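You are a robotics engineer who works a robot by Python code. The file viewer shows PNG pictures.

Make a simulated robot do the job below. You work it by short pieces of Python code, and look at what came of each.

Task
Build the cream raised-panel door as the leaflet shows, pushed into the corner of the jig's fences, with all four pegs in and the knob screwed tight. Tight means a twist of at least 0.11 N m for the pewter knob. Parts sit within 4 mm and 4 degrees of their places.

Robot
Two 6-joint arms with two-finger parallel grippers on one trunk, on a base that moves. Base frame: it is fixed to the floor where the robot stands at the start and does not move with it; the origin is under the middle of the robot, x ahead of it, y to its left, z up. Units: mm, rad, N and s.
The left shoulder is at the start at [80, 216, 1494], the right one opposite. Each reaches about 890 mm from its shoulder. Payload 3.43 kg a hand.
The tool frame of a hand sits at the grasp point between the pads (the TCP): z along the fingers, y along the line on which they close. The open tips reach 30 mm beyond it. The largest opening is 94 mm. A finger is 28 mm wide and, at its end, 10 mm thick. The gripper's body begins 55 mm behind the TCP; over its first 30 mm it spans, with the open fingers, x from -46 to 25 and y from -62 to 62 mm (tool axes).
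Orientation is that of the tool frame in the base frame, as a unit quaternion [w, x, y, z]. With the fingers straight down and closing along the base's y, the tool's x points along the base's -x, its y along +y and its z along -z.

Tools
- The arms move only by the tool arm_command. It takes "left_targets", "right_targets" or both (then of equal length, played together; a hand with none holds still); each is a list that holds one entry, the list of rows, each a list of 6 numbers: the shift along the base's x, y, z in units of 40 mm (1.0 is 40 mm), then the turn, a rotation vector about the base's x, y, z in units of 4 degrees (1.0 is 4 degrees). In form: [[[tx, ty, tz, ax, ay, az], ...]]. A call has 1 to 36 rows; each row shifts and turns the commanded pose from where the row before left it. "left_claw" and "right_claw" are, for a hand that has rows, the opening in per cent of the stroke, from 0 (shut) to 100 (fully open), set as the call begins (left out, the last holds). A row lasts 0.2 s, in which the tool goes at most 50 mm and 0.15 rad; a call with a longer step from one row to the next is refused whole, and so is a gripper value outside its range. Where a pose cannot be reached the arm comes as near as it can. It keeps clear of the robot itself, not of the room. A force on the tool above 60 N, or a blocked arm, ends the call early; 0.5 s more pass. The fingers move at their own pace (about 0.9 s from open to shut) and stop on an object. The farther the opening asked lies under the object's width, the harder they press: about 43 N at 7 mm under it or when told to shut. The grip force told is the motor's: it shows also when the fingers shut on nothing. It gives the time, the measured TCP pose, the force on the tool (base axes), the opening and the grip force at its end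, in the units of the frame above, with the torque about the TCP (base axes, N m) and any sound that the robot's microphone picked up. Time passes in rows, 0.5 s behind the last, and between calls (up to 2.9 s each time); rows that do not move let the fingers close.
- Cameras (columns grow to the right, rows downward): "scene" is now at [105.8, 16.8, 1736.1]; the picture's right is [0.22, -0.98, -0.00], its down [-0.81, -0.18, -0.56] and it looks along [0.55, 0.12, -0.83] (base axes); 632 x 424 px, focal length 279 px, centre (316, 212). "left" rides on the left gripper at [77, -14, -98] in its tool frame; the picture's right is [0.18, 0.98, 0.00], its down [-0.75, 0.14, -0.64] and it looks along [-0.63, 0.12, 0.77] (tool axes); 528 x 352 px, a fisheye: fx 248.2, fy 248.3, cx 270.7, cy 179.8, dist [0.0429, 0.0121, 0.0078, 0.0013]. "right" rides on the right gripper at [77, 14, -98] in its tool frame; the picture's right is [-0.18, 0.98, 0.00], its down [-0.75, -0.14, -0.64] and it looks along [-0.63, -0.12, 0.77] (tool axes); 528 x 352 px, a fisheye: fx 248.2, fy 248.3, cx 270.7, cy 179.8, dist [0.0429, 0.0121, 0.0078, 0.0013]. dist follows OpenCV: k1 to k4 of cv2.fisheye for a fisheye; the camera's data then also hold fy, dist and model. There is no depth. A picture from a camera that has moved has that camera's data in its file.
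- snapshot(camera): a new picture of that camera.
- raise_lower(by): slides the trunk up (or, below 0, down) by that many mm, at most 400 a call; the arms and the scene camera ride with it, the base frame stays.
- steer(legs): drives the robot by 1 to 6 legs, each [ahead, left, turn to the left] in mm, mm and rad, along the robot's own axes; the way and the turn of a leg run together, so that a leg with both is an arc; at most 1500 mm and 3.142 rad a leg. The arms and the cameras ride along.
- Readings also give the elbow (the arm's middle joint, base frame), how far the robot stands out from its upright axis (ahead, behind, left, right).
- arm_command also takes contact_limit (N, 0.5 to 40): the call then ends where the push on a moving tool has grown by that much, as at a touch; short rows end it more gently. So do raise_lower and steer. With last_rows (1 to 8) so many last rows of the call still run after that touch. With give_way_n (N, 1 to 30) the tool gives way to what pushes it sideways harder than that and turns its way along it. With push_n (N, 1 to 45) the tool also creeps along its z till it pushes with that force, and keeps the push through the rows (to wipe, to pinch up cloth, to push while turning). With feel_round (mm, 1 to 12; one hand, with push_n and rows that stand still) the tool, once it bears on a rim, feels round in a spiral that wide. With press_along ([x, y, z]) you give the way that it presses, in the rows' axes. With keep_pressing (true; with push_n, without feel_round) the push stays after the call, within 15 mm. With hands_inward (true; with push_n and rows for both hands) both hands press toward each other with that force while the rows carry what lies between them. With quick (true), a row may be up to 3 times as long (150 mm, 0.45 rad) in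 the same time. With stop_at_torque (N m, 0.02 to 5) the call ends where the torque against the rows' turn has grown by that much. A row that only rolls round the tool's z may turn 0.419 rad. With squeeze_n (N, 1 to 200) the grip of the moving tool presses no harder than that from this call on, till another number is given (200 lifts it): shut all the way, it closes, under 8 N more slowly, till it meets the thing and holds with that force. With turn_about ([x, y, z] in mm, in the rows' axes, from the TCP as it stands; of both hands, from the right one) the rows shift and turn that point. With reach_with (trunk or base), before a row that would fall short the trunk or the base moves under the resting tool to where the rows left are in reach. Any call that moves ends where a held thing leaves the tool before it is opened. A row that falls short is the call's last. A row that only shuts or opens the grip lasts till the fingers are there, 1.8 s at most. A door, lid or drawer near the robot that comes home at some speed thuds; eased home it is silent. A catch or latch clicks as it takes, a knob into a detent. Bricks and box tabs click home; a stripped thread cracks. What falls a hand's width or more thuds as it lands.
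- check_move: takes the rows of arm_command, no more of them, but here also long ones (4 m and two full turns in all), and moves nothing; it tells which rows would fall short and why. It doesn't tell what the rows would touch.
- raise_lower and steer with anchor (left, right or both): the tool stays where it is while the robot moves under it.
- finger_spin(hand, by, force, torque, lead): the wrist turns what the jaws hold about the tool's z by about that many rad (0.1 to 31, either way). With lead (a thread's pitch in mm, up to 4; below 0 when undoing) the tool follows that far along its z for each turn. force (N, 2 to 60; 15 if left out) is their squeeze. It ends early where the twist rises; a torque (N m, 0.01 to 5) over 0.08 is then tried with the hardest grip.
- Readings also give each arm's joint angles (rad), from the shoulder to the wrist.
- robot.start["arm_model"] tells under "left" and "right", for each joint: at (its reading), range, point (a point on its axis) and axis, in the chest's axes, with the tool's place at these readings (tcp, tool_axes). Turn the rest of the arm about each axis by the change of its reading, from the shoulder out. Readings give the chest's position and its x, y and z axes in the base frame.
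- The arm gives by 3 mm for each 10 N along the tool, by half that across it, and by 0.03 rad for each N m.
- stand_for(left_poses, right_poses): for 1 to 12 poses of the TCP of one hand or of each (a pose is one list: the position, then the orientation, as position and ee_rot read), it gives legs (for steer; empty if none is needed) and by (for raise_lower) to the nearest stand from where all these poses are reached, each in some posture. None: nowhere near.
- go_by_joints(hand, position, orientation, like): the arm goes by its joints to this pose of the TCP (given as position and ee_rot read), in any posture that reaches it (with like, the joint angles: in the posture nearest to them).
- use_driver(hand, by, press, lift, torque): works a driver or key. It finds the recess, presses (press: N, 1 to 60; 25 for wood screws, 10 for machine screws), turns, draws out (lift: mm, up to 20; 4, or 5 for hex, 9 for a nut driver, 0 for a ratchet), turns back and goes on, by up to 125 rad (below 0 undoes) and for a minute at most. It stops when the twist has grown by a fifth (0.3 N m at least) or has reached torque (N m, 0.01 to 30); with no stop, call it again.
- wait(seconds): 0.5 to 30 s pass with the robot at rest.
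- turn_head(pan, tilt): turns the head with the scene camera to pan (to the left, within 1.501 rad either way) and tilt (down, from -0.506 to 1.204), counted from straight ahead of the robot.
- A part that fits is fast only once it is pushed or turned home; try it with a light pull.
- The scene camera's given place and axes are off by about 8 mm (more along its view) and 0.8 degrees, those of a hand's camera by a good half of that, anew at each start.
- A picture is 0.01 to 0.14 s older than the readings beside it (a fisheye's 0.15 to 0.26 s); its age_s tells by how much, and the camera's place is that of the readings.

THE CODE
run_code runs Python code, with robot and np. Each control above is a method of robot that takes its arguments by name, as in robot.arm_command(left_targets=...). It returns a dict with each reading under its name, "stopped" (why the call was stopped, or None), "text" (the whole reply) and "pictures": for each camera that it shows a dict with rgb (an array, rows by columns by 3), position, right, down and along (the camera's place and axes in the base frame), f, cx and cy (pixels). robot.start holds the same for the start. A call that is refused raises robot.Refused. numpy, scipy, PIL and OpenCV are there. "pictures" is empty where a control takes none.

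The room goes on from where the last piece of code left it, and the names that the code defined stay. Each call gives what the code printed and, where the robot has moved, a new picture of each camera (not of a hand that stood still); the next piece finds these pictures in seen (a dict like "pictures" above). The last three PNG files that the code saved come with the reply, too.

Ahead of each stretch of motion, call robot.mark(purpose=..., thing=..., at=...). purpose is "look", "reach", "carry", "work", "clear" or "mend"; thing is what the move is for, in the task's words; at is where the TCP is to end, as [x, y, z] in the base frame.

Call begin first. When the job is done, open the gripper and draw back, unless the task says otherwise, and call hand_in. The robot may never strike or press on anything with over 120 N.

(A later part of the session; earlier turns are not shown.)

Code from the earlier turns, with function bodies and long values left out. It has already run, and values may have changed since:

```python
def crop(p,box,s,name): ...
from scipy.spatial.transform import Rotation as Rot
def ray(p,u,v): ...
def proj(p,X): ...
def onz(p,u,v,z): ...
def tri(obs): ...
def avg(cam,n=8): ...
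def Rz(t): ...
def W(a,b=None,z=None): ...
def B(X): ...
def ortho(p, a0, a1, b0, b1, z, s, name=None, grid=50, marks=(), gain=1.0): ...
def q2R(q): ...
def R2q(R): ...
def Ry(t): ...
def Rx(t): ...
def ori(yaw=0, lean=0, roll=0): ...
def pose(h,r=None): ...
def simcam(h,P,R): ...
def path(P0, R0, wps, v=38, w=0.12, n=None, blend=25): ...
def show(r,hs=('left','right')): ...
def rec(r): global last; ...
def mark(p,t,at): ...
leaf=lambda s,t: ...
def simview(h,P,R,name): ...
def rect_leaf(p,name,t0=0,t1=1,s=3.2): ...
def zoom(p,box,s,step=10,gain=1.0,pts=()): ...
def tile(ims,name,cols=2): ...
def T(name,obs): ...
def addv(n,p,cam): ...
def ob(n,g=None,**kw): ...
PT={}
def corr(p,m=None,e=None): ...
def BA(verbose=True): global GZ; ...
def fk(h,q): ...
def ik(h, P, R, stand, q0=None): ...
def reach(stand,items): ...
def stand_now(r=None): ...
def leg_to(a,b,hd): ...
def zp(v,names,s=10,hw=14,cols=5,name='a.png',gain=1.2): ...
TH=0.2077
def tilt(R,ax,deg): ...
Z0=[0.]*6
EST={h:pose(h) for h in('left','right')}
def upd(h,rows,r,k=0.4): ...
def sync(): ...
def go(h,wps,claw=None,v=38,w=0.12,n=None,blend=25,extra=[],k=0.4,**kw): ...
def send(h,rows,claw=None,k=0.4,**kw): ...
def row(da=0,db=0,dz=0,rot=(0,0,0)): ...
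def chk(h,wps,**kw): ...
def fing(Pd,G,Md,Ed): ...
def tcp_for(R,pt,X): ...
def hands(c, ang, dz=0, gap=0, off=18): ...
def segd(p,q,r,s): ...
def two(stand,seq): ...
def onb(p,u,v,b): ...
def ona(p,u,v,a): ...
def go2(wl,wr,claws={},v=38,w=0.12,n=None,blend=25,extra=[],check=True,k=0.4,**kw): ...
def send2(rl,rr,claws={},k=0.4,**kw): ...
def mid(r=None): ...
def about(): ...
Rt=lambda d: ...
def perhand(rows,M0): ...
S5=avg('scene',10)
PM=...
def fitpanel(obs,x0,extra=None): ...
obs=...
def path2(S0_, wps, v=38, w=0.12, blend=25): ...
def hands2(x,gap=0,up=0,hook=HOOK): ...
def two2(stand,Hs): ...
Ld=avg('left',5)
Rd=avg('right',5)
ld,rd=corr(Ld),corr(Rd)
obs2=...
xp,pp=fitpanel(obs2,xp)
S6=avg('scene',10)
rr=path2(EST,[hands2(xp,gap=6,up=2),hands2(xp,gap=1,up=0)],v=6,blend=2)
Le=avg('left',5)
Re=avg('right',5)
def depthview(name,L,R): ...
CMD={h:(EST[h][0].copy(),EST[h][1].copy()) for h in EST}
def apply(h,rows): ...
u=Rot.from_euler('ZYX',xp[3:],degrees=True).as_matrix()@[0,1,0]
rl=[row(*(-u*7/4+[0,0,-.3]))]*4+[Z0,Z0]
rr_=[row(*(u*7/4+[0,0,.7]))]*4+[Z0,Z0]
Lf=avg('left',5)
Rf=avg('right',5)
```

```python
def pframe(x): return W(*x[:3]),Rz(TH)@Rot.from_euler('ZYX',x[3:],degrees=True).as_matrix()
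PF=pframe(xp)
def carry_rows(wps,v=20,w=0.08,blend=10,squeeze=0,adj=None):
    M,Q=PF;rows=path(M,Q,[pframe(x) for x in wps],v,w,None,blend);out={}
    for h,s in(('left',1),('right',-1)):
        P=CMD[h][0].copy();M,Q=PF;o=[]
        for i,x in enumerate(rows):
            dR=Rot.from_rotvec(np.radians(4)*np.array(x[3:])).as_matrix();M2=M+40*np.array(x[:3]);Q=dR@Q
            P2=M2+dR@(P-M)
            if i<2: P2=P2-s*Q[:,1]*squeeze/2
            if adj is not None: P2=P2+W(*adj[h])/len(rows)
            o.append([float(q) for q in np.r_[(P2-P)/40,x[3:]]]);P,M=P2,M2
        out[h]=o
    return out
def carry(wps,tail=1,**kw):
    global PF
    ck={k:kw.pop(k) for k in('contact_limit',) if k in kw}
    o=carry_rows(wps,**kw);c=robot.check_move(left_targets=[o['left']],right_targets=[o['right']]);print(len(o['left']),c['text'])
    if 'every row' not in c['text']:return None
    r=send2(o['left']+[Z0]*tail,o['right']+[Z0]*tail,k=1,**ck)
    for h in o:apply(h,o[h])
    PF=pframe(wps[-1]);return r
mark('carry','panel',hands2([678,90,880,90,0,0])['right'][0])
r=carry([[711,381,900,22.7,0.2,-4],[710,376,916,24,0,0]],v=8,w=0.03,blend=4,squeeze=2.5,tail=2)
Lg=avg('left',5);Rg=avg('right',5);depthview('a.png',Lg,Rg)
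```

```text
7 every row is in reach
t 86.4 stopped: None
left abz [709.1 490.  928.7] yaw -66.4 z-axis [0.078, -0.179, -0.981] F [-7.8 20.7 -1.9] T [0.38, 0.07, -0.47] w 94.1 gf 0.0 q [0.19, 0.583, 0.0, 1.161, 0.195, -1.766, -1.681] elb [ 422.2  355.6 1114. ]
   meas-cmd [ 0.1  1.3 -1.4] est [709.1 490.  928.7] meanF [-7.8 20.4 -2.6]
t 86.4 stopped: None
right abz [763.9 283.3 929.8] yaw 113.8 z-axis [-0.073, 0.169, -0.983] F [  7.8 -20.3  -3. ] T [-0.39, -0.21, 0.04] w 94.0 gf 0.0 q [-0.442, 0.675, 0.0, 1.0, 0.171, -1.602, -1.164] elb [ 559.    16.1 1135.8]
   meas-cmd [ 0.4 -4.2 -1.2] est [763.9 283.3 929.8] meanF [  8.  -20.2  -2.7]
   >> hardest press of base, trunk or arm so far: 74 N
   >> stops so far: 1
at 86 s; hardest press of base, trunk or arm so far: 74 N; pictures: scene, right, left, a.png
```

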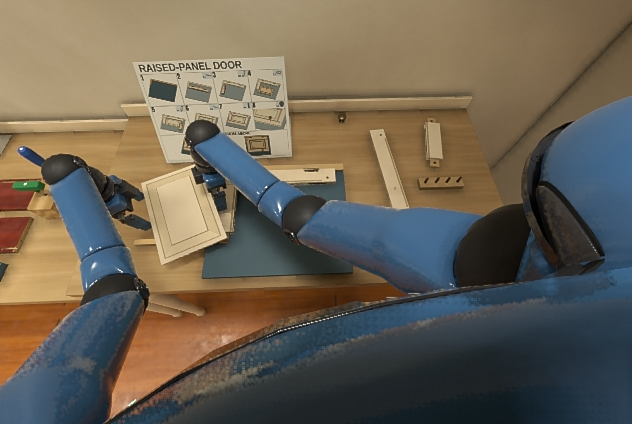

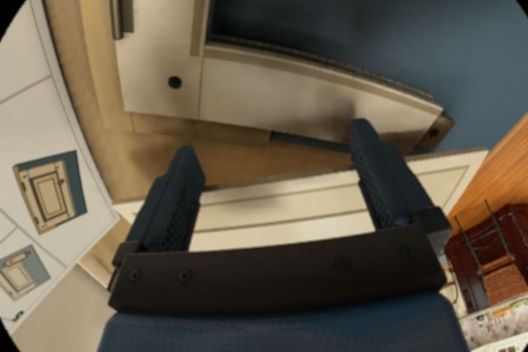

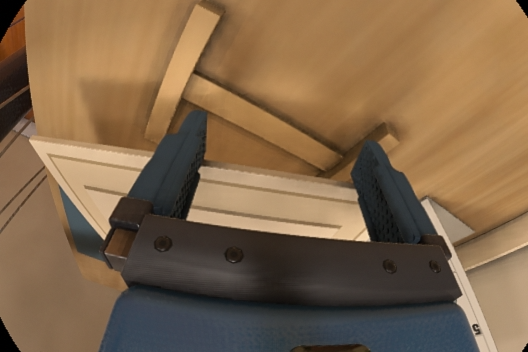

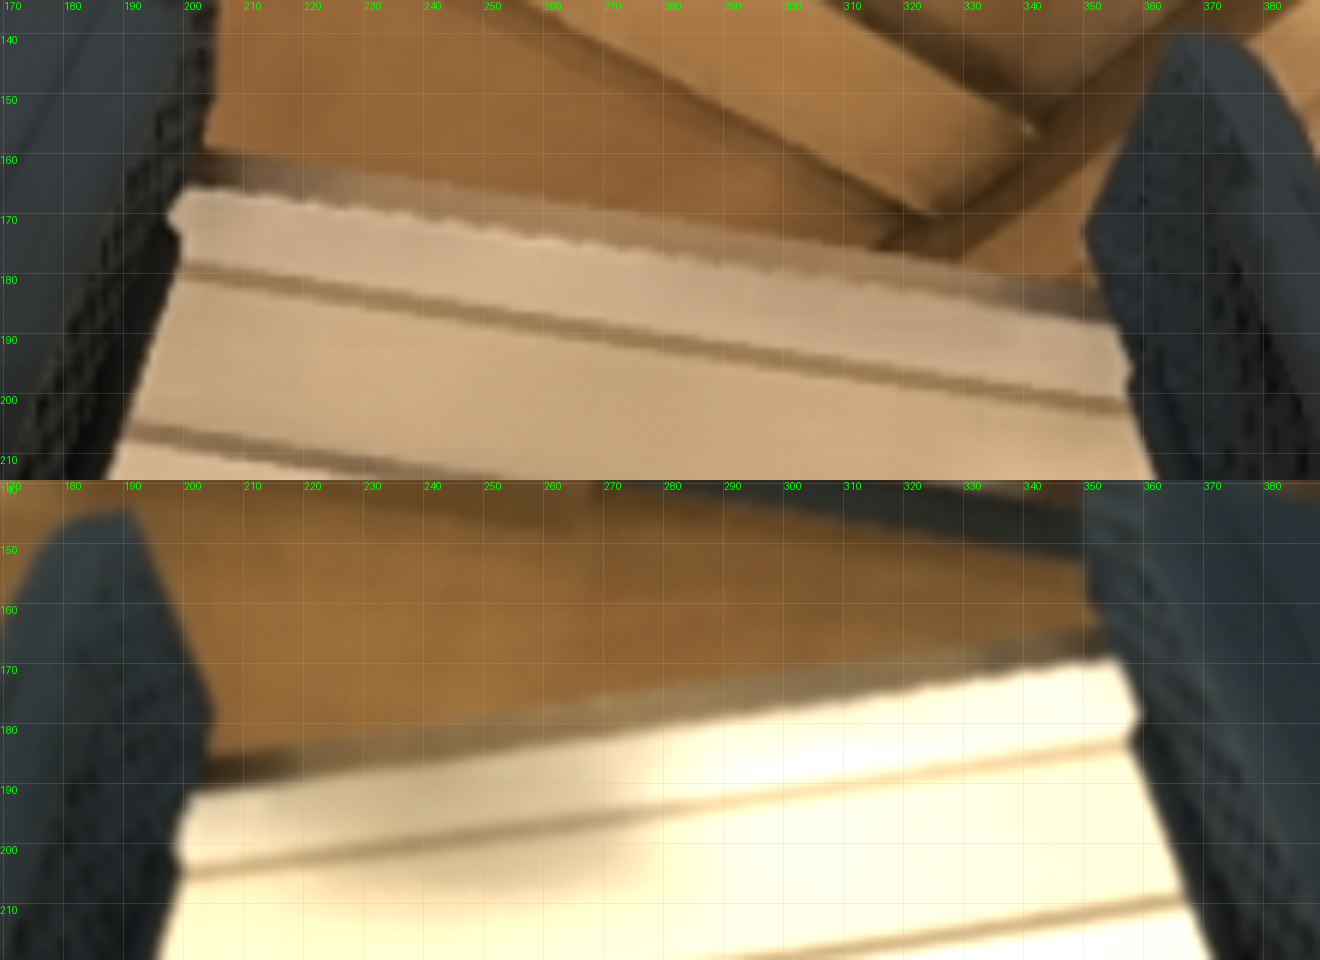

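```python
r=carry([[700,320,916,38,0,0],[690,240,915,58,0,0]],v=17,w=0.07,blend=10,tail=0)
def sq(r):
    Q=PF[1];return float(np.array(r['left_force'])@Q[:,1]),float(-np.array(r['right_force'])@Q[:,1]),r['left_force'][2]+r['right_force'][2]
print(sq(r))
Lh=r['pictures']['left'];Rh=r['pictures']['right'];depthview('a.png',Lh,Rh)
if r and not r['stopped'] and min(sq(r)[:2])>14 and sq(r)[2]<-3:
    r=carry([[680,130,912,84,0,0],[678,91,903,90,0,0]],v=17,w=0.07,blend=10,tail=2);print(sq(r))
    Li=avg('left',5);Ri=avg('right',5);depthview('b.png',Li,Ri)
```

```text
11 every row is in reach
t 89.0 stopped: None
left abz [624.7 334.  924.8] yaw -32.4 z-axis [0.158, -0.099, -0.983] F [-16.3  12.1  -3.2] T [0.32, 0.24, -0.29] w 94.1 gf 0.1 q [-0.052, 0.112, 0.0, 1.859, 0.15, -1.845, -0.831] elb [ 299.3  259.9 1038. ]
   meas-cmd [-4.1 -2.3 -2.9] est [624.7 334.  924.8] meanF None
t 89.0 stopped: None
right abz [786.1 194.7 931.2] yaw 148.1 z-axis [-0.157, 0.1, -0.982] F [ 16.4 -12.7  -1.2] T [-0.19, -0.32, 0.03] w 94.0 gf 0.0 q [-0.295, 0.593, 0.0, 1.152, 0.183, -1.803, -1.883] elb [ 564.7  -27.6 1114.3]
   meas-cmd [3.1 5.  2.4] est [786.1 194.7 931.2] meanF None
   >> hardest press of base, trunk or arm so far: 74 N
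   >> stops so far: 1
(20.200431988653037, 20.653987979193936, -4.4)
Traceback (most recent call last):
  File "code50", line 6, in <module>
    Lh=r['pictures']['left'];Rh=r['pictures']['right'];depthview('a.png',Lh,Rh)
       ~~~~~~~~~~~~~^^^^^^^^
KeyError: 'left'
at 89 s; hardest press of base, trunk or arm so far: 74 N; pictures: scene, right, left
```

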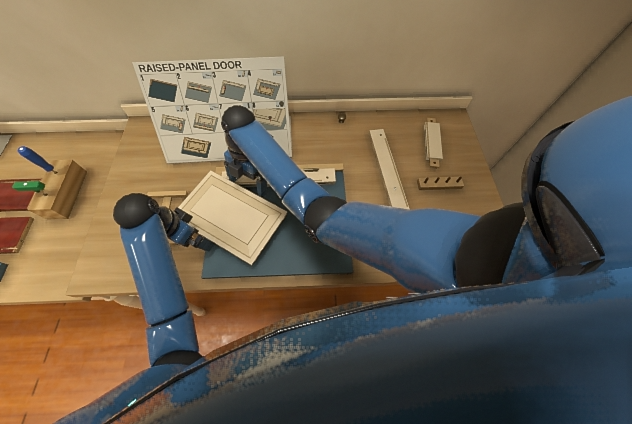

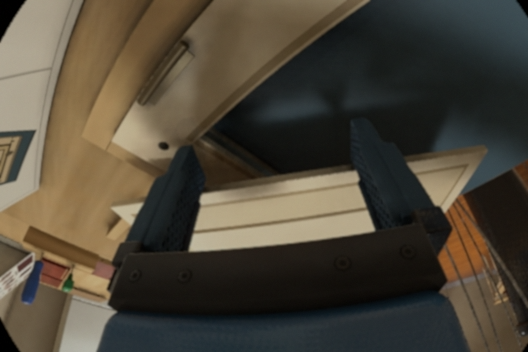

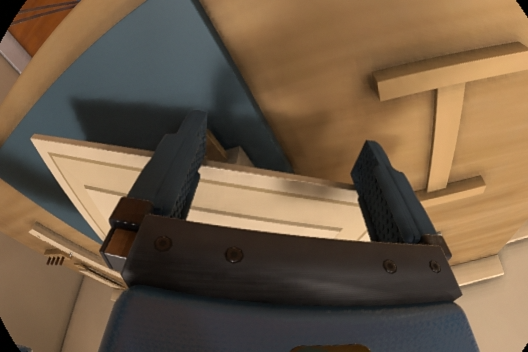

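```python
r=carry([[680,130,912,84,0,0],[678,91,901,90,0,0]],v=17,w=0.07,blend=10,tail=2,adj={'left':(0,0,4),'right':(0,0,-3)});print(sq(r))
Li=avg('left',5);Ri=avg('right',5);depthview('b.png',Li,Ri);addv('Li',Li,'left');addv('Ri',Ri,'right')
tile([zoom(Li,(400,120,528,260),6),zoom(Ri,(0,120,150,260),6,gain=1.3)],'a.png')
```

```text
11 every row is in reach
t 91.6 stopped: None
left abz [573.6 137.5 914.2] yaw -0.8 z-axis [0.188, 0.001, -0.982] F [-18.5   2.4  -2.3] T [0.14, 0.31, -0.23] w 94.1 gf 0.0 q [-0.675, -0.059, 0.0, 2.016, -0.061, -1.777, 0.278] elb [ 241.6  230.3 1028.6]
   meas-cmd [-0.5 -2.5 -0.6] est [573.6 137.5 914.2] meanF [-18.8   2.   -2.8]
t 91.6 stopped: None
right abz [783.7 103.8 917.2] yaw 179.9 z-axis [-0.182, 0.007, -0.983] F [18.3 -1.  -1.3] T [0.03, -0.41, -0.11] w 94.0 gf 0.0 q [-0.182, 0.469, 0.0, 1.314, 0.108, -1.934, -2.56] elb [ 550.3  -63.3 1087.7]
   meas-cmd [0.4 4.6 3. ] est [783.7 103.8 917.2] meanF [19.3 -2.1 -2.4]
   >> hardest press of base, trunk or arm so far: 74 N
   >> stops so far: 1
(18.509559623380238, 18.288378573944136, -3.5999999999999996)
at 92 s; hardest press of base, trunk or arm so far: 74 N; pictures: scene, right, left, b.png, a.png
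```

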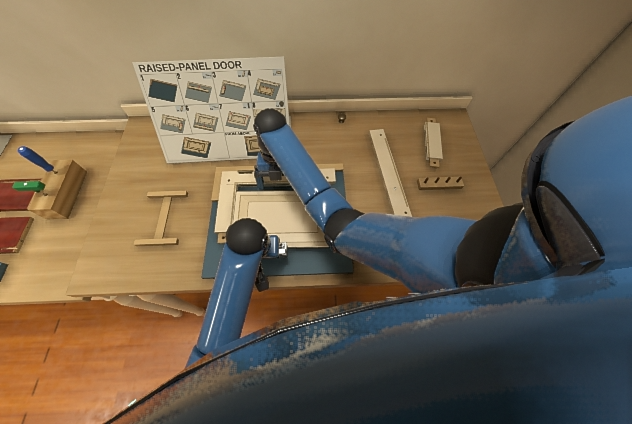

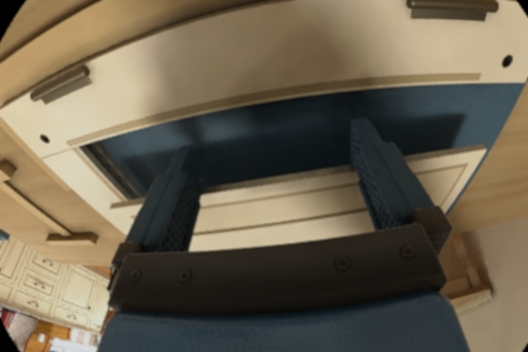

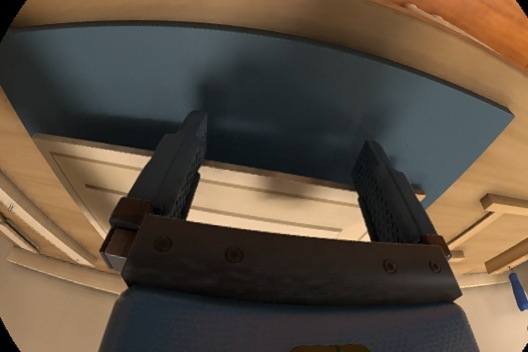

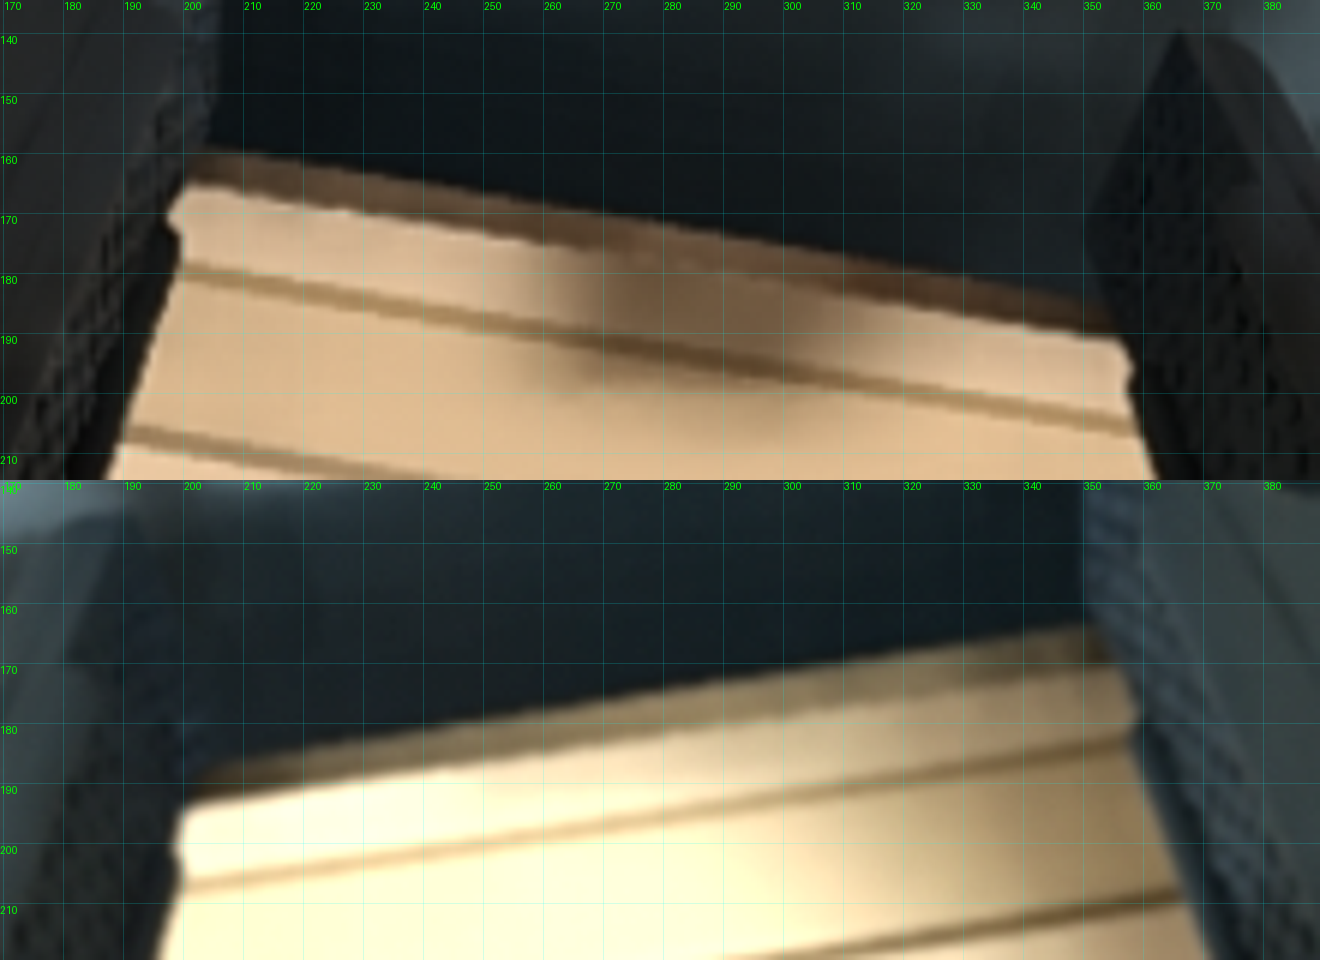

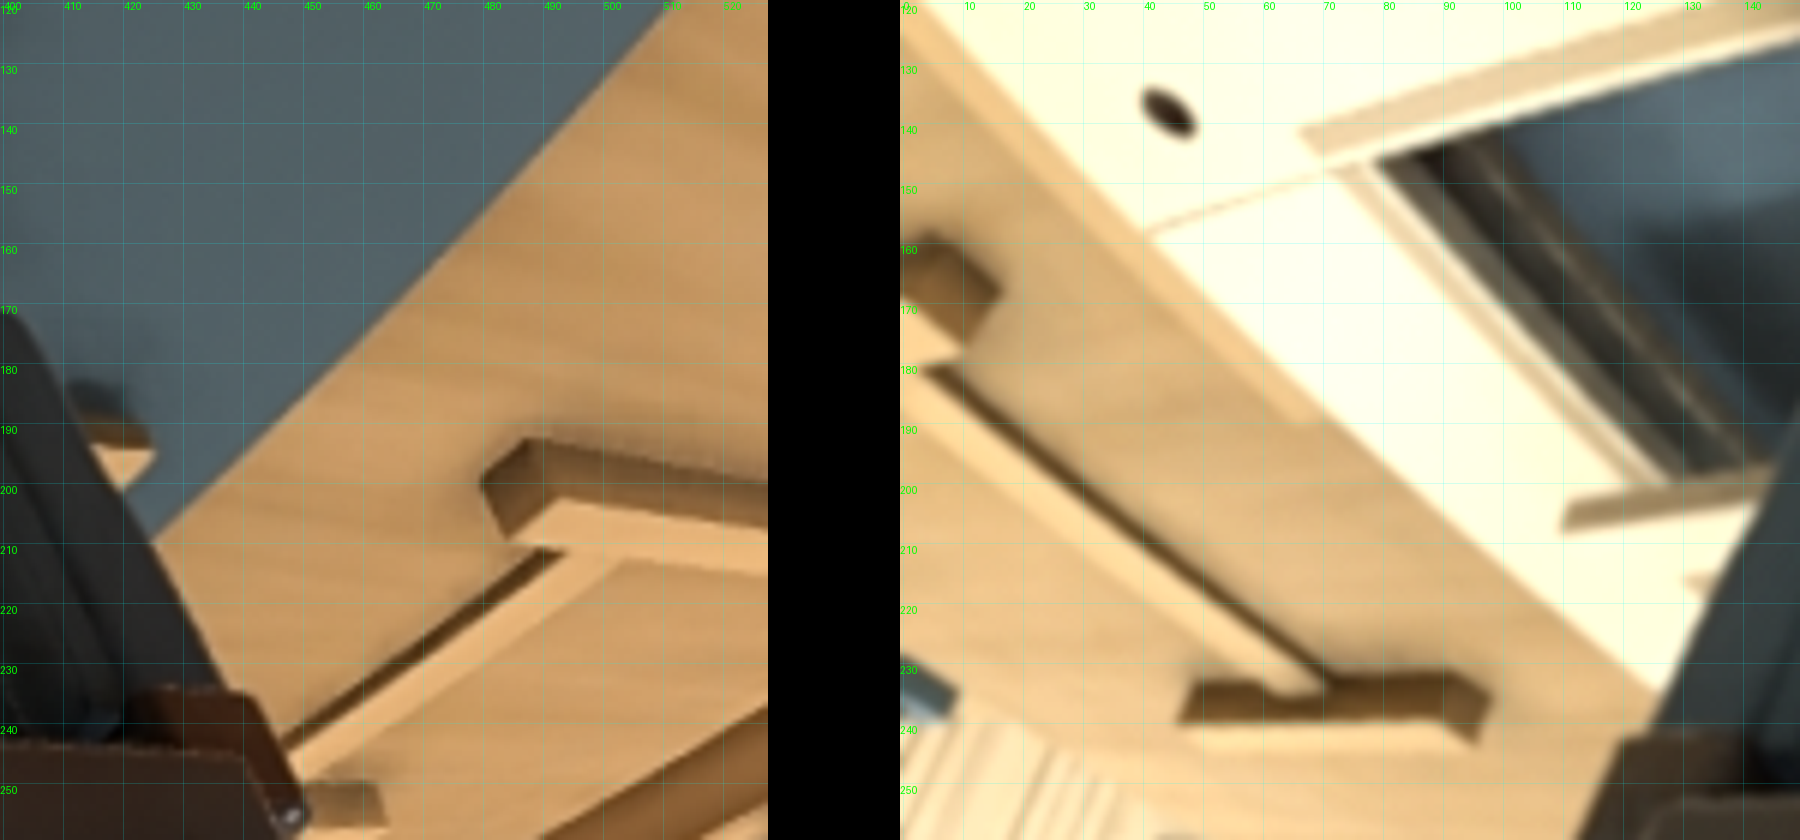

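```python
S7=avg('scene',8);addv('S7',S7,'scene')
for n in PM:PT['q'+n]=np.array([678,93,900])+Rz(np.pi/2)@np.array(PM[n],float)
PT['holeFR']=np.array([825,-45,882.])
zp('Ri',['qFR','qNR','holeFL','holeFR'],12,12,4,'a.png');zp('Li',['qNL','qfNL','jigNL'],12,12,4,'b.png');zp('S7',['qFR','qFL','qNL','qfFR','qfFL'],12,12,5,'c.png')
```

```text
at 92 s; hardest press of base, trunk or arm so far: 74 N; pictures: a.png, b.png, c.png
```

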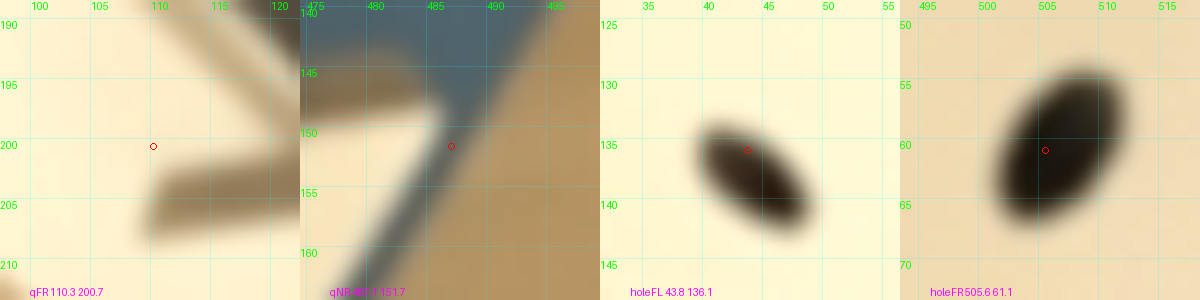

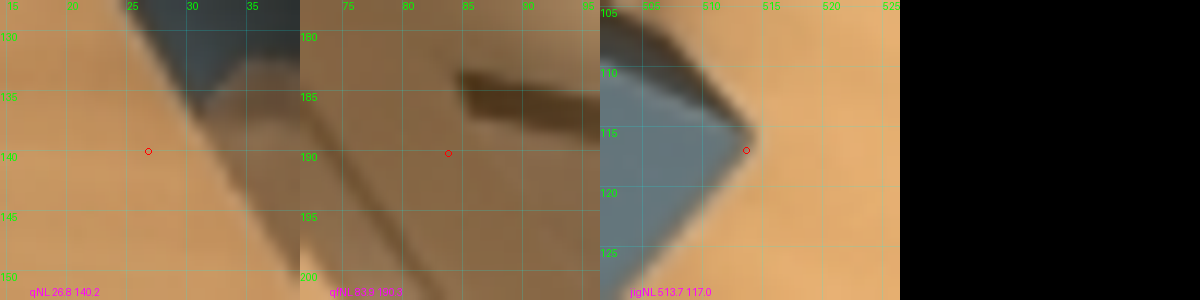

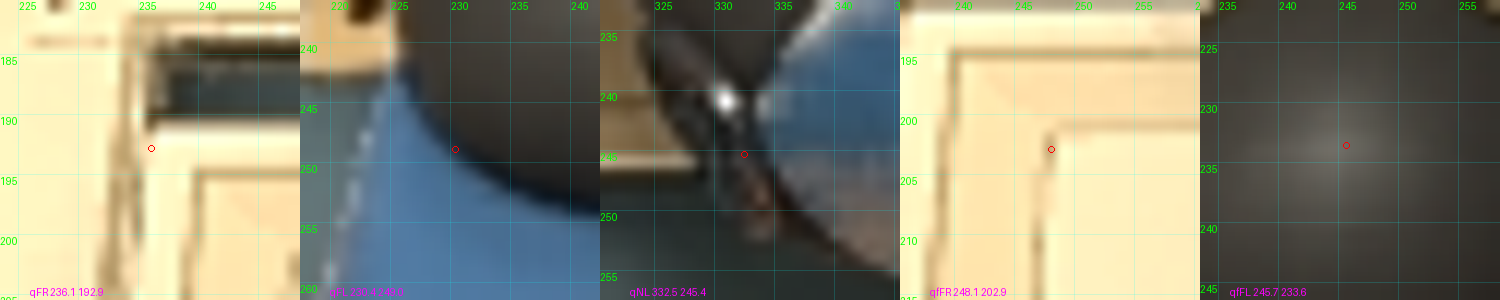

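```python
ob('holeFL',Ri=(44.3,138.3),Rd=(177.2,85.2));ob('holeFR','door',Ri=(506.8,60.7),S4=(324.2,177.2)) if False else None
ob('holeFR','door',Ri=(506.8,60.7));ob('jigNL',Li=(514.3,116.3))
BA(['hole'])
ri,li,s7=corr(Ri),corr(Li),corr(S7)
xq,pp=fitpanel([(ri,'FR',(109.5,208.7)),(ri,'NR',(486.7,148)),(li,'NL',(31.2,137.3)),(li,'fNL',(85.7,187.3)),(s7,'FR',(235.6,191.2)),(s7,'fFR',(248.2,201.6))],[678,93,900,90,0,0])
for h in('left','right'):
    P,R=pose(h);print(h,[B(P+R@[14,y,30]) for y in(-52,52)])
```

```text
scene [-2.9 -2.2  6.9] [-0.26, 0.71, 0.26] sd [2.3 2.2 1.4] [0.14, 0.13, 0.08]
left [-7.9 -0.3 -0.6] [-0.11, -0.45, -0.19] sd [0.4 0.7 0.9] [0.12, 0.09, 0.08]
right [-1.1 -3.1 -1.9] [0.02, 0.22, -0.42] sd [0.4 0.8 0.8] [0.14, 0.1, 0.08]
{'blk': (866.6, 1.3), 'door': (882.0, 1.2), 'fence': (873.0, 1.1), 'field': (885.2, 1.9), 'jig': (861.9, 0.7), 'pegtop': (889.5, 1.2), 'stile': (869.9, 1.1), 'table': (850.2, 1.5), 'tenon': (862.4, 1.3), 'tongue': (877.3, 1.0)}
holeFL [824.4 264.6 882. ] [0.8 0.6 1.2] 4
holeFR [825.  -46.1 882. ] [1.  1.9 1.2] 1
big: [('L3', 'fenLo', [1.2, 0.3])]
pose [679.   92.  901.2  90.3  -2.   -1.1] res [-1.8 -0.2  0.4 -0.4 -0.3 -0.7 -0.7  0.2  0.3  0.6 -0.2  0.7] sd [0.5 0.6 0.6 0.3 0.3 0.5]
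FR [766.2 230.7 907.7]
FL [590.2 229.8 904.4]
NR [767.8 -45.9 898. ]
NL [591.8 -46.8 894.7]
left [array([564.7,  85.7, 881.9]), array([566.2, 189.7, 882.3])]
right [array([792. , 156. , 885.5]), array([791.9,  52. , 884.8])]
at 92 s; hardest press of base, trunk or arm so far: 74 N; pictures: none, as the robot has not moved
```

```python
r=carry([[678,93,883,90,0,0]],v=6,tail=1,adj={'left':(0,0,0),'right':(0,0,-3)})
for h in('left','right'):
    P,R=pose(h);print(h,[B(P+R@[14,y,30]) for y in(-52,52)])
rl=[row(da=-2)]*6+[Z0];rr_=[row(da=2)]*6+[Z0]
r=send2(rl,rr_,k=1)
Lj=avg('left',5);Rj=avg('right',5);addv('Lj',Lj,'left');addv('Rj',Rj,'right')
for n in PM:PT['q'+n]=np.array([679,94,874.5])+Rz(np.pi/2)@np.array(PM[n],float)
zp('Rj',['qFR','qNR','holeFL','holeFR'],12,12,4,'a.png');zp('Lj',['qNL','qFL','qfNL','jigNL'],12,12,4,'b.png')
```

```text
6 every row is in reach
t 93.1 stopped: None
left abz [572.2 139.6 897.5] yaw -0.9 z-axis [0.188, -0.001, -0.982] F [-19.1   1.9  -1.7] T [0.06, 0.34, -0.22] w 94.1 gf 0.1 q [-0.67, -0.072, 0.0, 1.977, -0.058, -1.724, 0.274] elb [ 235.7  230.  1031.7]
   meas-cmd [-1.4  0.1  1.3] est [572.2 139.6 897.5] meanF None
t 93.1 stopped: None
right abz [783.8 104.7 895.1] yaw 179.8 z-axis [-0.181, 0.007, -0.983] F [18.6 -1.9 -2.6] T [0.05, -0.35, -0.07] w 94.0 gf 0.0 q [-0.185, 0.468, 0.0, 1.251, 0.106, -1.869, -2.564] elb [ 551.3  -62.5 1087.2]
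   meas-cmd [ 0.2 -1.1 -1.1] est [783.8 104.7 895.1] meanF None
   >> hardest press of base, trunk or arm so far: 74 N
   >> stops so far: 1
left [array([563.2,  87.8, 865.3]), array([564.9, 191.8, 865.5])]
right [array([792.3, 156.9, 863.4]), array([792. ,  52.9, 862.7])]
t 95.2 stopped: None
left abz [568.6 137.5 899.4] yaw -0.4 z-axis [0.212, -0.005, -0.977] F [-0.7  0.1  0.6] T [0.0, 0.0, 0.03] w 94.1 gf 0.1 q [-0.682, -0.096, 0.0, 2.005, -0.063, -1.705, 0.295] elb [ 228.3  233.5 1029.2]
   meas-cmd [ 8.4 -2.1  1.9] est [568.6 137.5 899.4] meanF None
t 95.2 stopped: None
right abz [786.8 105.1 895.2] yaw -179.8 z-axis [-0.204, 0.003, -0.979] F [-0.6  0.3  2.3] T [-0.09, 0.03, -0.05] w 94.0 gf 0.0 q [-0.178, 0.496, 0.0, 1.196, 0.112, -1.868, -2.576] elb [ 559.3  -60.9 1092.9]
   meas-cmd [-9.1  0.4  0.1] est [786.8 105.1 895.2] meanF None
   >> hardest press of base, trunk or arm so far: 74 N
   >> stops so far: 1
at 95 s; hardest press of base, trunk or arm so far: 74 N; pictures: scene, right, left, a.png, b.png
```

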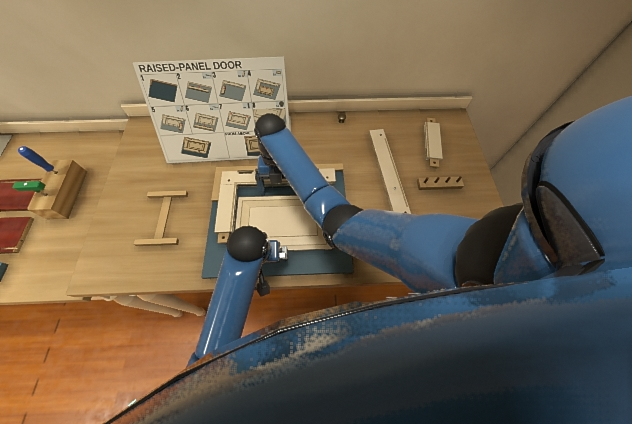

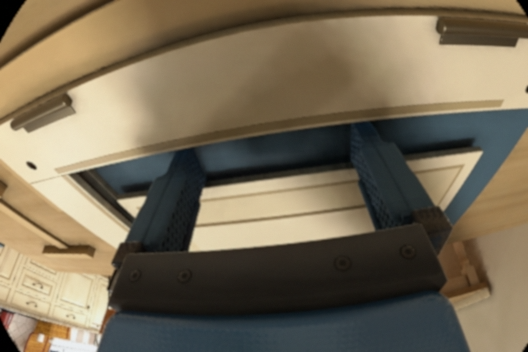

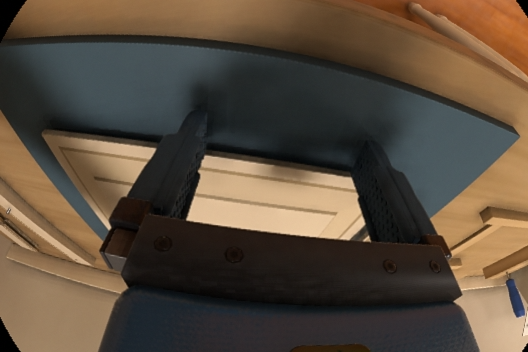

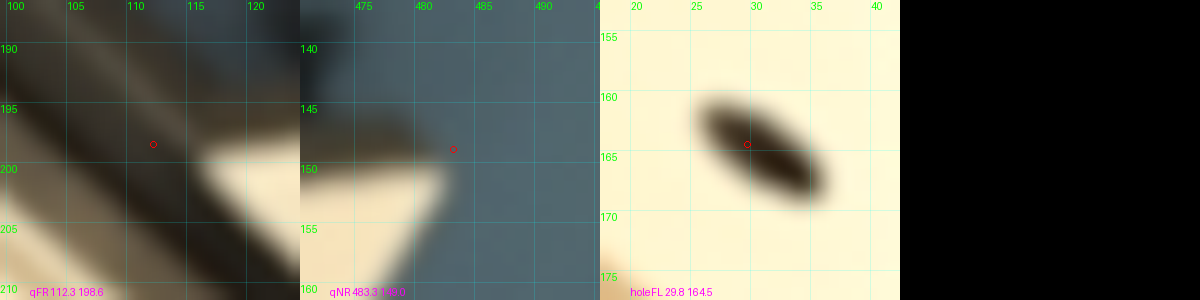

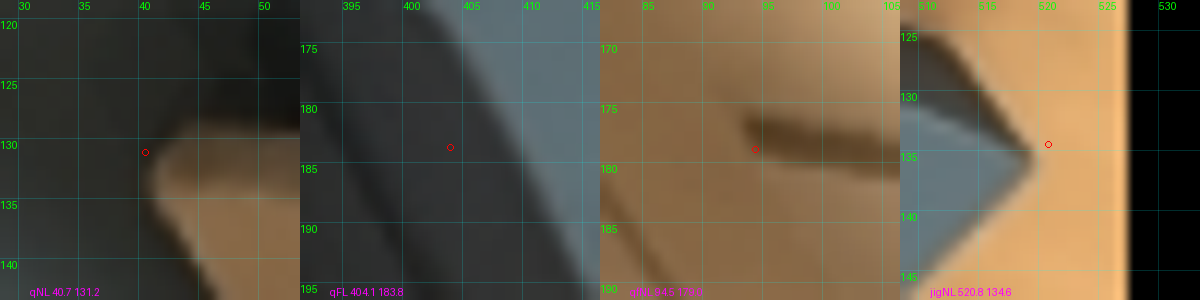

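```python
ob('holeFL',Rj=(31,165));ob('jigNL',Lj=(519.7,135.7));BA([])
rj,lj=corr(Rj),corr(Lj)
xq,pp=fitpanel([(rj,'FR',(115.5,199.5)),(rj,'NR',(483,150.3)),(lj,'NL',(41,134.3)),(lj,'fNL',(94.3,179.3))],[678,93,874,90,0,0],lambda x,pp:np.r_[x[4]/.1,x[5]/.1])
Ln=EST['left'];bR=pp(xq,'NR')[1];aN=pp(xq,'NL')[0]
wps=[{'left':(W(568.6,137,899),Ln[1]),'right':(W(786,103,932),EST['right'][1])},
     {'left':(W(569,128,898),ori(0,5)),'right':(W(735,-30,936),ori(115,3))},
     {'left':(W(aN-19,120,896),ori(0,0)),'right':(W(700,bR-21,922),ori(90,0))},
     {'left':(W(aN-19,120,895.5),ori(0,0)),'right':(W(700,bR-19,895.5),ori(90,0))}]
two2(stand_now(),wps)
rr=path2(EST,wps,v=30,w=0.13,blend=10);c=robot.check_move(left_targets=[rr['left']],right_targets=[rr['right']]);print(len(rr['left']),c['text'])
if 'every row' in c['text']:
    mark('reach','panel',wps[-1]['right'][0])
    r=send2(rr['left']+[Z0],rr['right']+[Z0],k=0.6)
```

```text
scene [-2.9 -2.1  6.8] [-0.25, 0.72, 0.26] sd [2.2 2.2 1.4] [0.14, 0.13, 0.08]
left [-7.9 -0.3 -0.7] [-0.12, -0.44, -0.19] sd [0.4 0.7 0.8] [0.12, 0.09, 0.08]
right [-1.1 -3.2 -2. ] [0.0, 0.21, -0.42] sd [0.4 0.8 0.8] [0.14, 0.1, 0.08]
{'blk': (866.6, 1.3), 'door': (882.1, 1.1), 'fence': (873.1, 1.1), 'field': (885.2, 1.9), 'jig': (862.0, 0.7), 'pegtop': (889.5, 1.2), 'stile': (870.0, 1.1), 'table': (850.3, 1.5), 'tenon': (862.5, 1.2), 'tongue': (877.3, 1.0)}
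big: [('L3', 'fenLo', [1.1, 0.3])]
pose [678.4  93.9 874.7  90.5   0.    0. ] res [-1.3  0.6  0.1 -1.  -0.8 -1.4 -0.3  0.5  0.5  0.1] sd [0.7 0.7 0.6 0.4 0.1 0.1]
FR [765.2 233.  874.6]
FL [589.2 231.5 874.6]
NR [767.5 -43.8 874.8]
NL [591.5 -45.3 874.8]
clear 188 [([569.0, 137.0, 899.0], 0.0, [-0.68, -0.11, 2.01, -0.06, -1.7, 0.29]), ([786.0, 103.0, 932.0], 0.0, [-0.18, 0.49, 1.32, 0.12, -1.98, -2.56])]
clear 222 [([569.0, 128.0, 898.0], 0.0, [-0.68, -0.03, 1.94, -0.03, -1.82, 0.31]), ([735.0, -30.0, 936.0], 1.4, [0.02, 0.1, 1.91, 0.06, -2.01, -1.63])]
clear 216 [([573.0, 120.0, 896.0], 0.0, [-0.69, 0.03, 1.87, 0.0, -1.9, 0.32]), ([700.0, -65.0, 922.0], 0.0, [0.05, -0.03, 2.01, 0.0, -1.99, -1.25])]
clear 214 [([573.0, 120.0, 896.0], 0.0, [-0.69, 0.03, 1.86, 0.0, -1.9, 0.32]), ([700.0, -63.0, 896.0], 0.0, [0.04, -0.04, 1.95, 0.0, -1.9, -1.24])]
17 every row is in reach
t 99.0 stopped: None
left abz [572.2 121.3 895.2] yaw 0.0 z-axis [0.004, 0.004, -1.0] F [ 0.1 -0.  -0.8] T [-0.01, -0.01, -0.01] w 94.1 gf 0.1 q [-0.689, 0.037, 0.0, 1.861, -0.005, -1.897, 0.323] elb [ 273.7  218.6 1033.8]
   meas-cmd [-0.3  1.3 -0.3] est [572.3 120.8 895.3] meanF None
t 99.0 stopped: None
right abz [702.5 -62.2 893.5] yaw 90.0 z-axis [-0.005, 0.003, -1.0] F [-0.2 -0.8 -0.2] T [0.02, 0.02, 0.01] w 94.0 gf 0.2 q [0.051, -0.031, 0.0, 1.934, 0.003, -1.902, -1.255] elb [ 405.2 -162.9 1031. ]
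   meas-cmd [ 2.5  0.6 -2. ] est [701.5 -62.4 894.3] meanF None
   >> hardest press of base, trunk or arm so far: 74 N
   >> stops so far: 1
at 99 s; hardest press of base, trunk or arm so far: 74 N; pictures: scene, right, left
```

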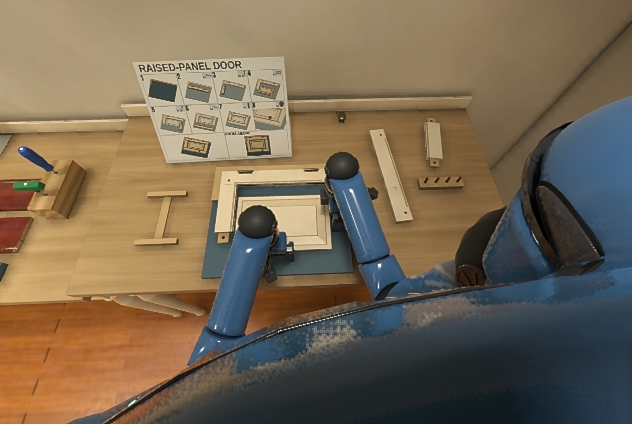

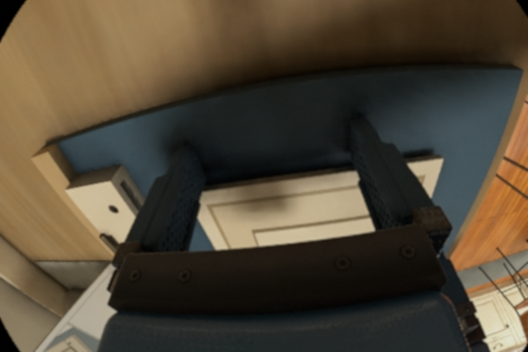

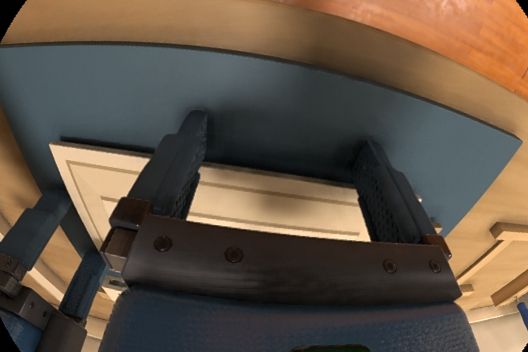

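```python
mark('work','panel',W(702,-42.5,894.5))
r=send('right',[row(db=2,dz=.4)]*2+[row(db=2)]*5+[row(db=1)]*12,contact_limit=6,k=1)
Rk=avg('right',5);Lk=avg('left',5);S8=avg('scene',8);addv('S8',S8,'scene')
ortho(corr(S8),560,880,-110,320,880,3,'a.png',grid=10)
```

```text
t 103.2 stopped: stopped in row 19 (right hand): the force on the tool changed by as much as was asked; the commanded pose now lies on the row's line, as far along as the tool got
right abz [701.5 -41.1 894.9] yaw 90.0 z-axis [-0.003, 0.0, -1.0] F [-0.  -3.6  1.5] T [-0.1, -0.02, -0.01] w 94.0 gf 0.1 q [-0.009, -0.012, 0.0, 1.915, 0.0, -1.906, -1.196] elb [ 410.2 -155.  1034.8]
   meas-cmd [ 0.  -4.7 -0.2] est [701.5 -41.1 894.9] meanF None
   >> hardest press of base, trunk or arm so far: 74 N
   >> stops so far: 1
   >> stopped in row 19 (right hand): the force on the tool changed by as much as was asked; the commanded pose now lies on the row's line, as far along as the tool got
at 103 s; hardest press of base, trunk or arm so far: 74 N; pictures: scene, right, a.png
```

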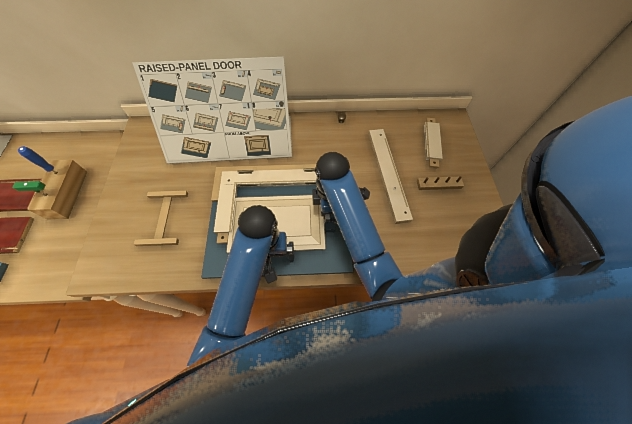

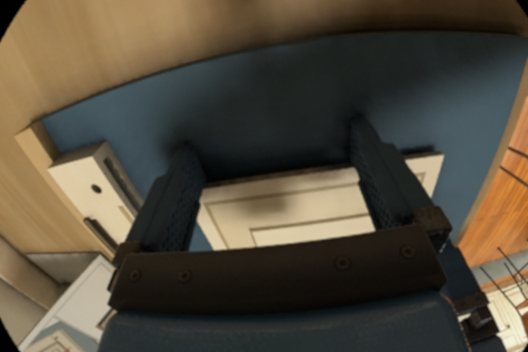

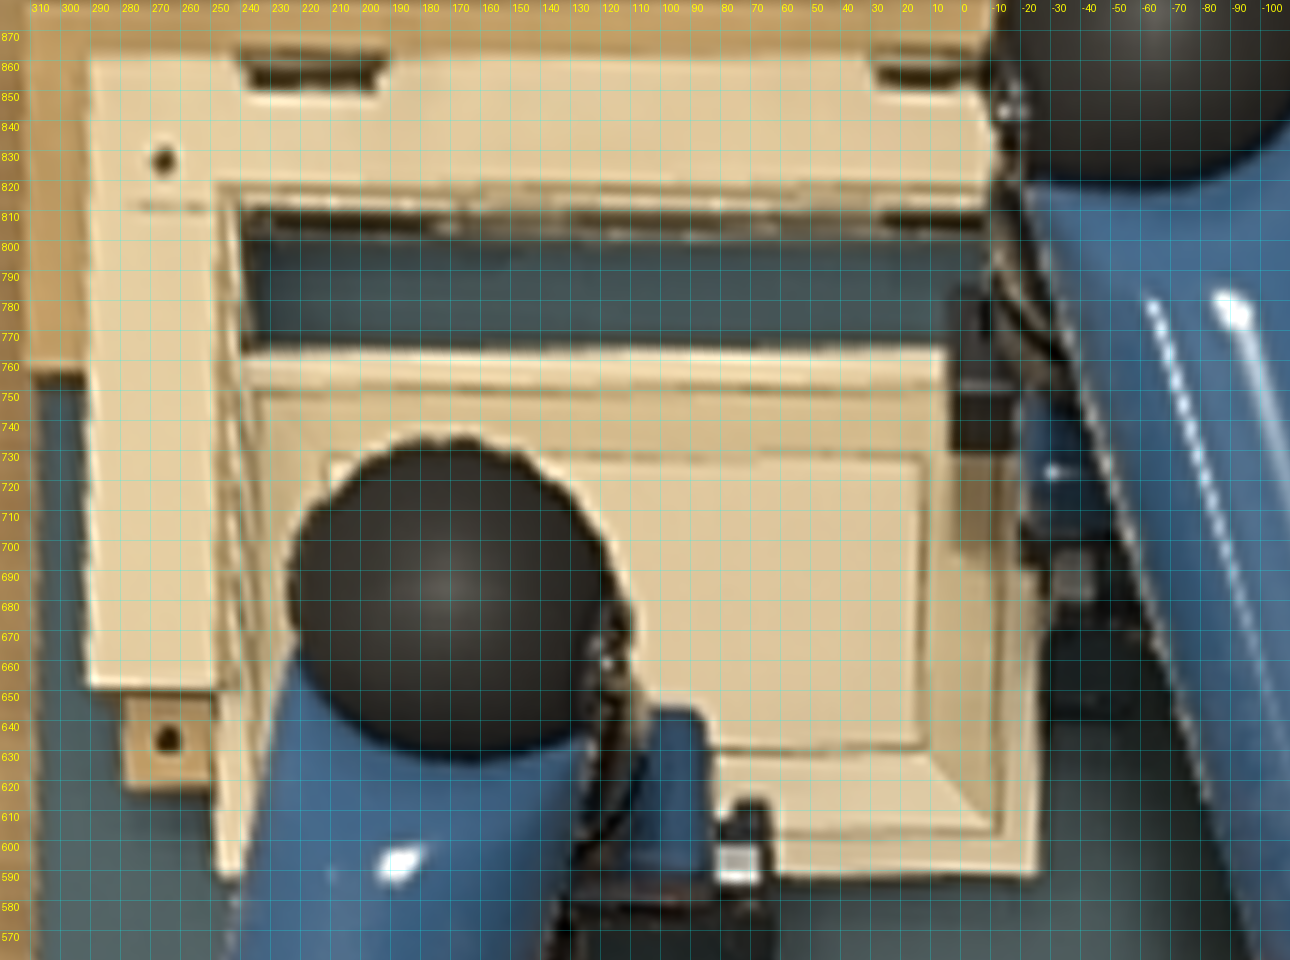

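```python
mark('work','panel',W(628,121,895))
rl=[row(da=2)]+[row(da=4)]*10+[row(da=2)]*6+[row(da=1)]*12
rr_=[row(db=-2.5)]+[Z0]*(len(rl)-1)
r=send2(rl,rr_,k=1,contact_limit=8)
S9=avg('scene',8);addv('S9',S9,'scene')
ortho(corr(S9),560,880,-110,320,880,3,'a.png',grid=10)
```

```text
t 108.8 stopped: stopped in row 25 (left hand): the force on the tool changed by as much as was asked; the commanded pose now lies on the row's line, as far along as the tool got
left abz [629.8 120.4 894.7] yaw -0.1 z-axis [-0.006, 0.005, -1.0] F [-2.1  0.6 -0.1] T [-0.01, 0.0, -0.01] w 94.1 gf 0.1 q [-0.646, 0.192, 0.0, 1.667, -0.003, -1.866, 0.276] elb [ 327.6  204.9 1047.7]
   meas-cmd [-8.6 -0.4 -0.6] est [629.8 120.4 894.7] meanF None
t 108.8 stopped: stopped in row 25 (left hand): the force on the tool changed by as much as was asked; the commanded pose now lies on the row's line, as far along as the tool got
right abz [702.8 -42.7 893.8] yaw 90.0 z-axis [-0.004, 0.005, -1.0] F [ 0.1 -0.   0.7] T [-0.02, -0.01, -0.03] w 94.0 gf 0.1 q [0.0, -0.012, 0.0, 1.915, 0.003, -1.902, -1.204] elb [ 409.6 -157.  1030. ]
   meas-cmd [ 1.3  0.9 -1.1] est [702.8 -42.7 893.8] meanF None
   >> hardest press of base, trunk or arm so far: 74 N
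   >> stops so far: 1
   >> stopped in row 25 (left hand): the force on the tool changed by as much as was asked; the commanded pose now lies on the row's line, as far along as the tool got
at 109 s; hardest press of base, trunk or arm so far: 74 N; pictures: scene, left, a.png
```

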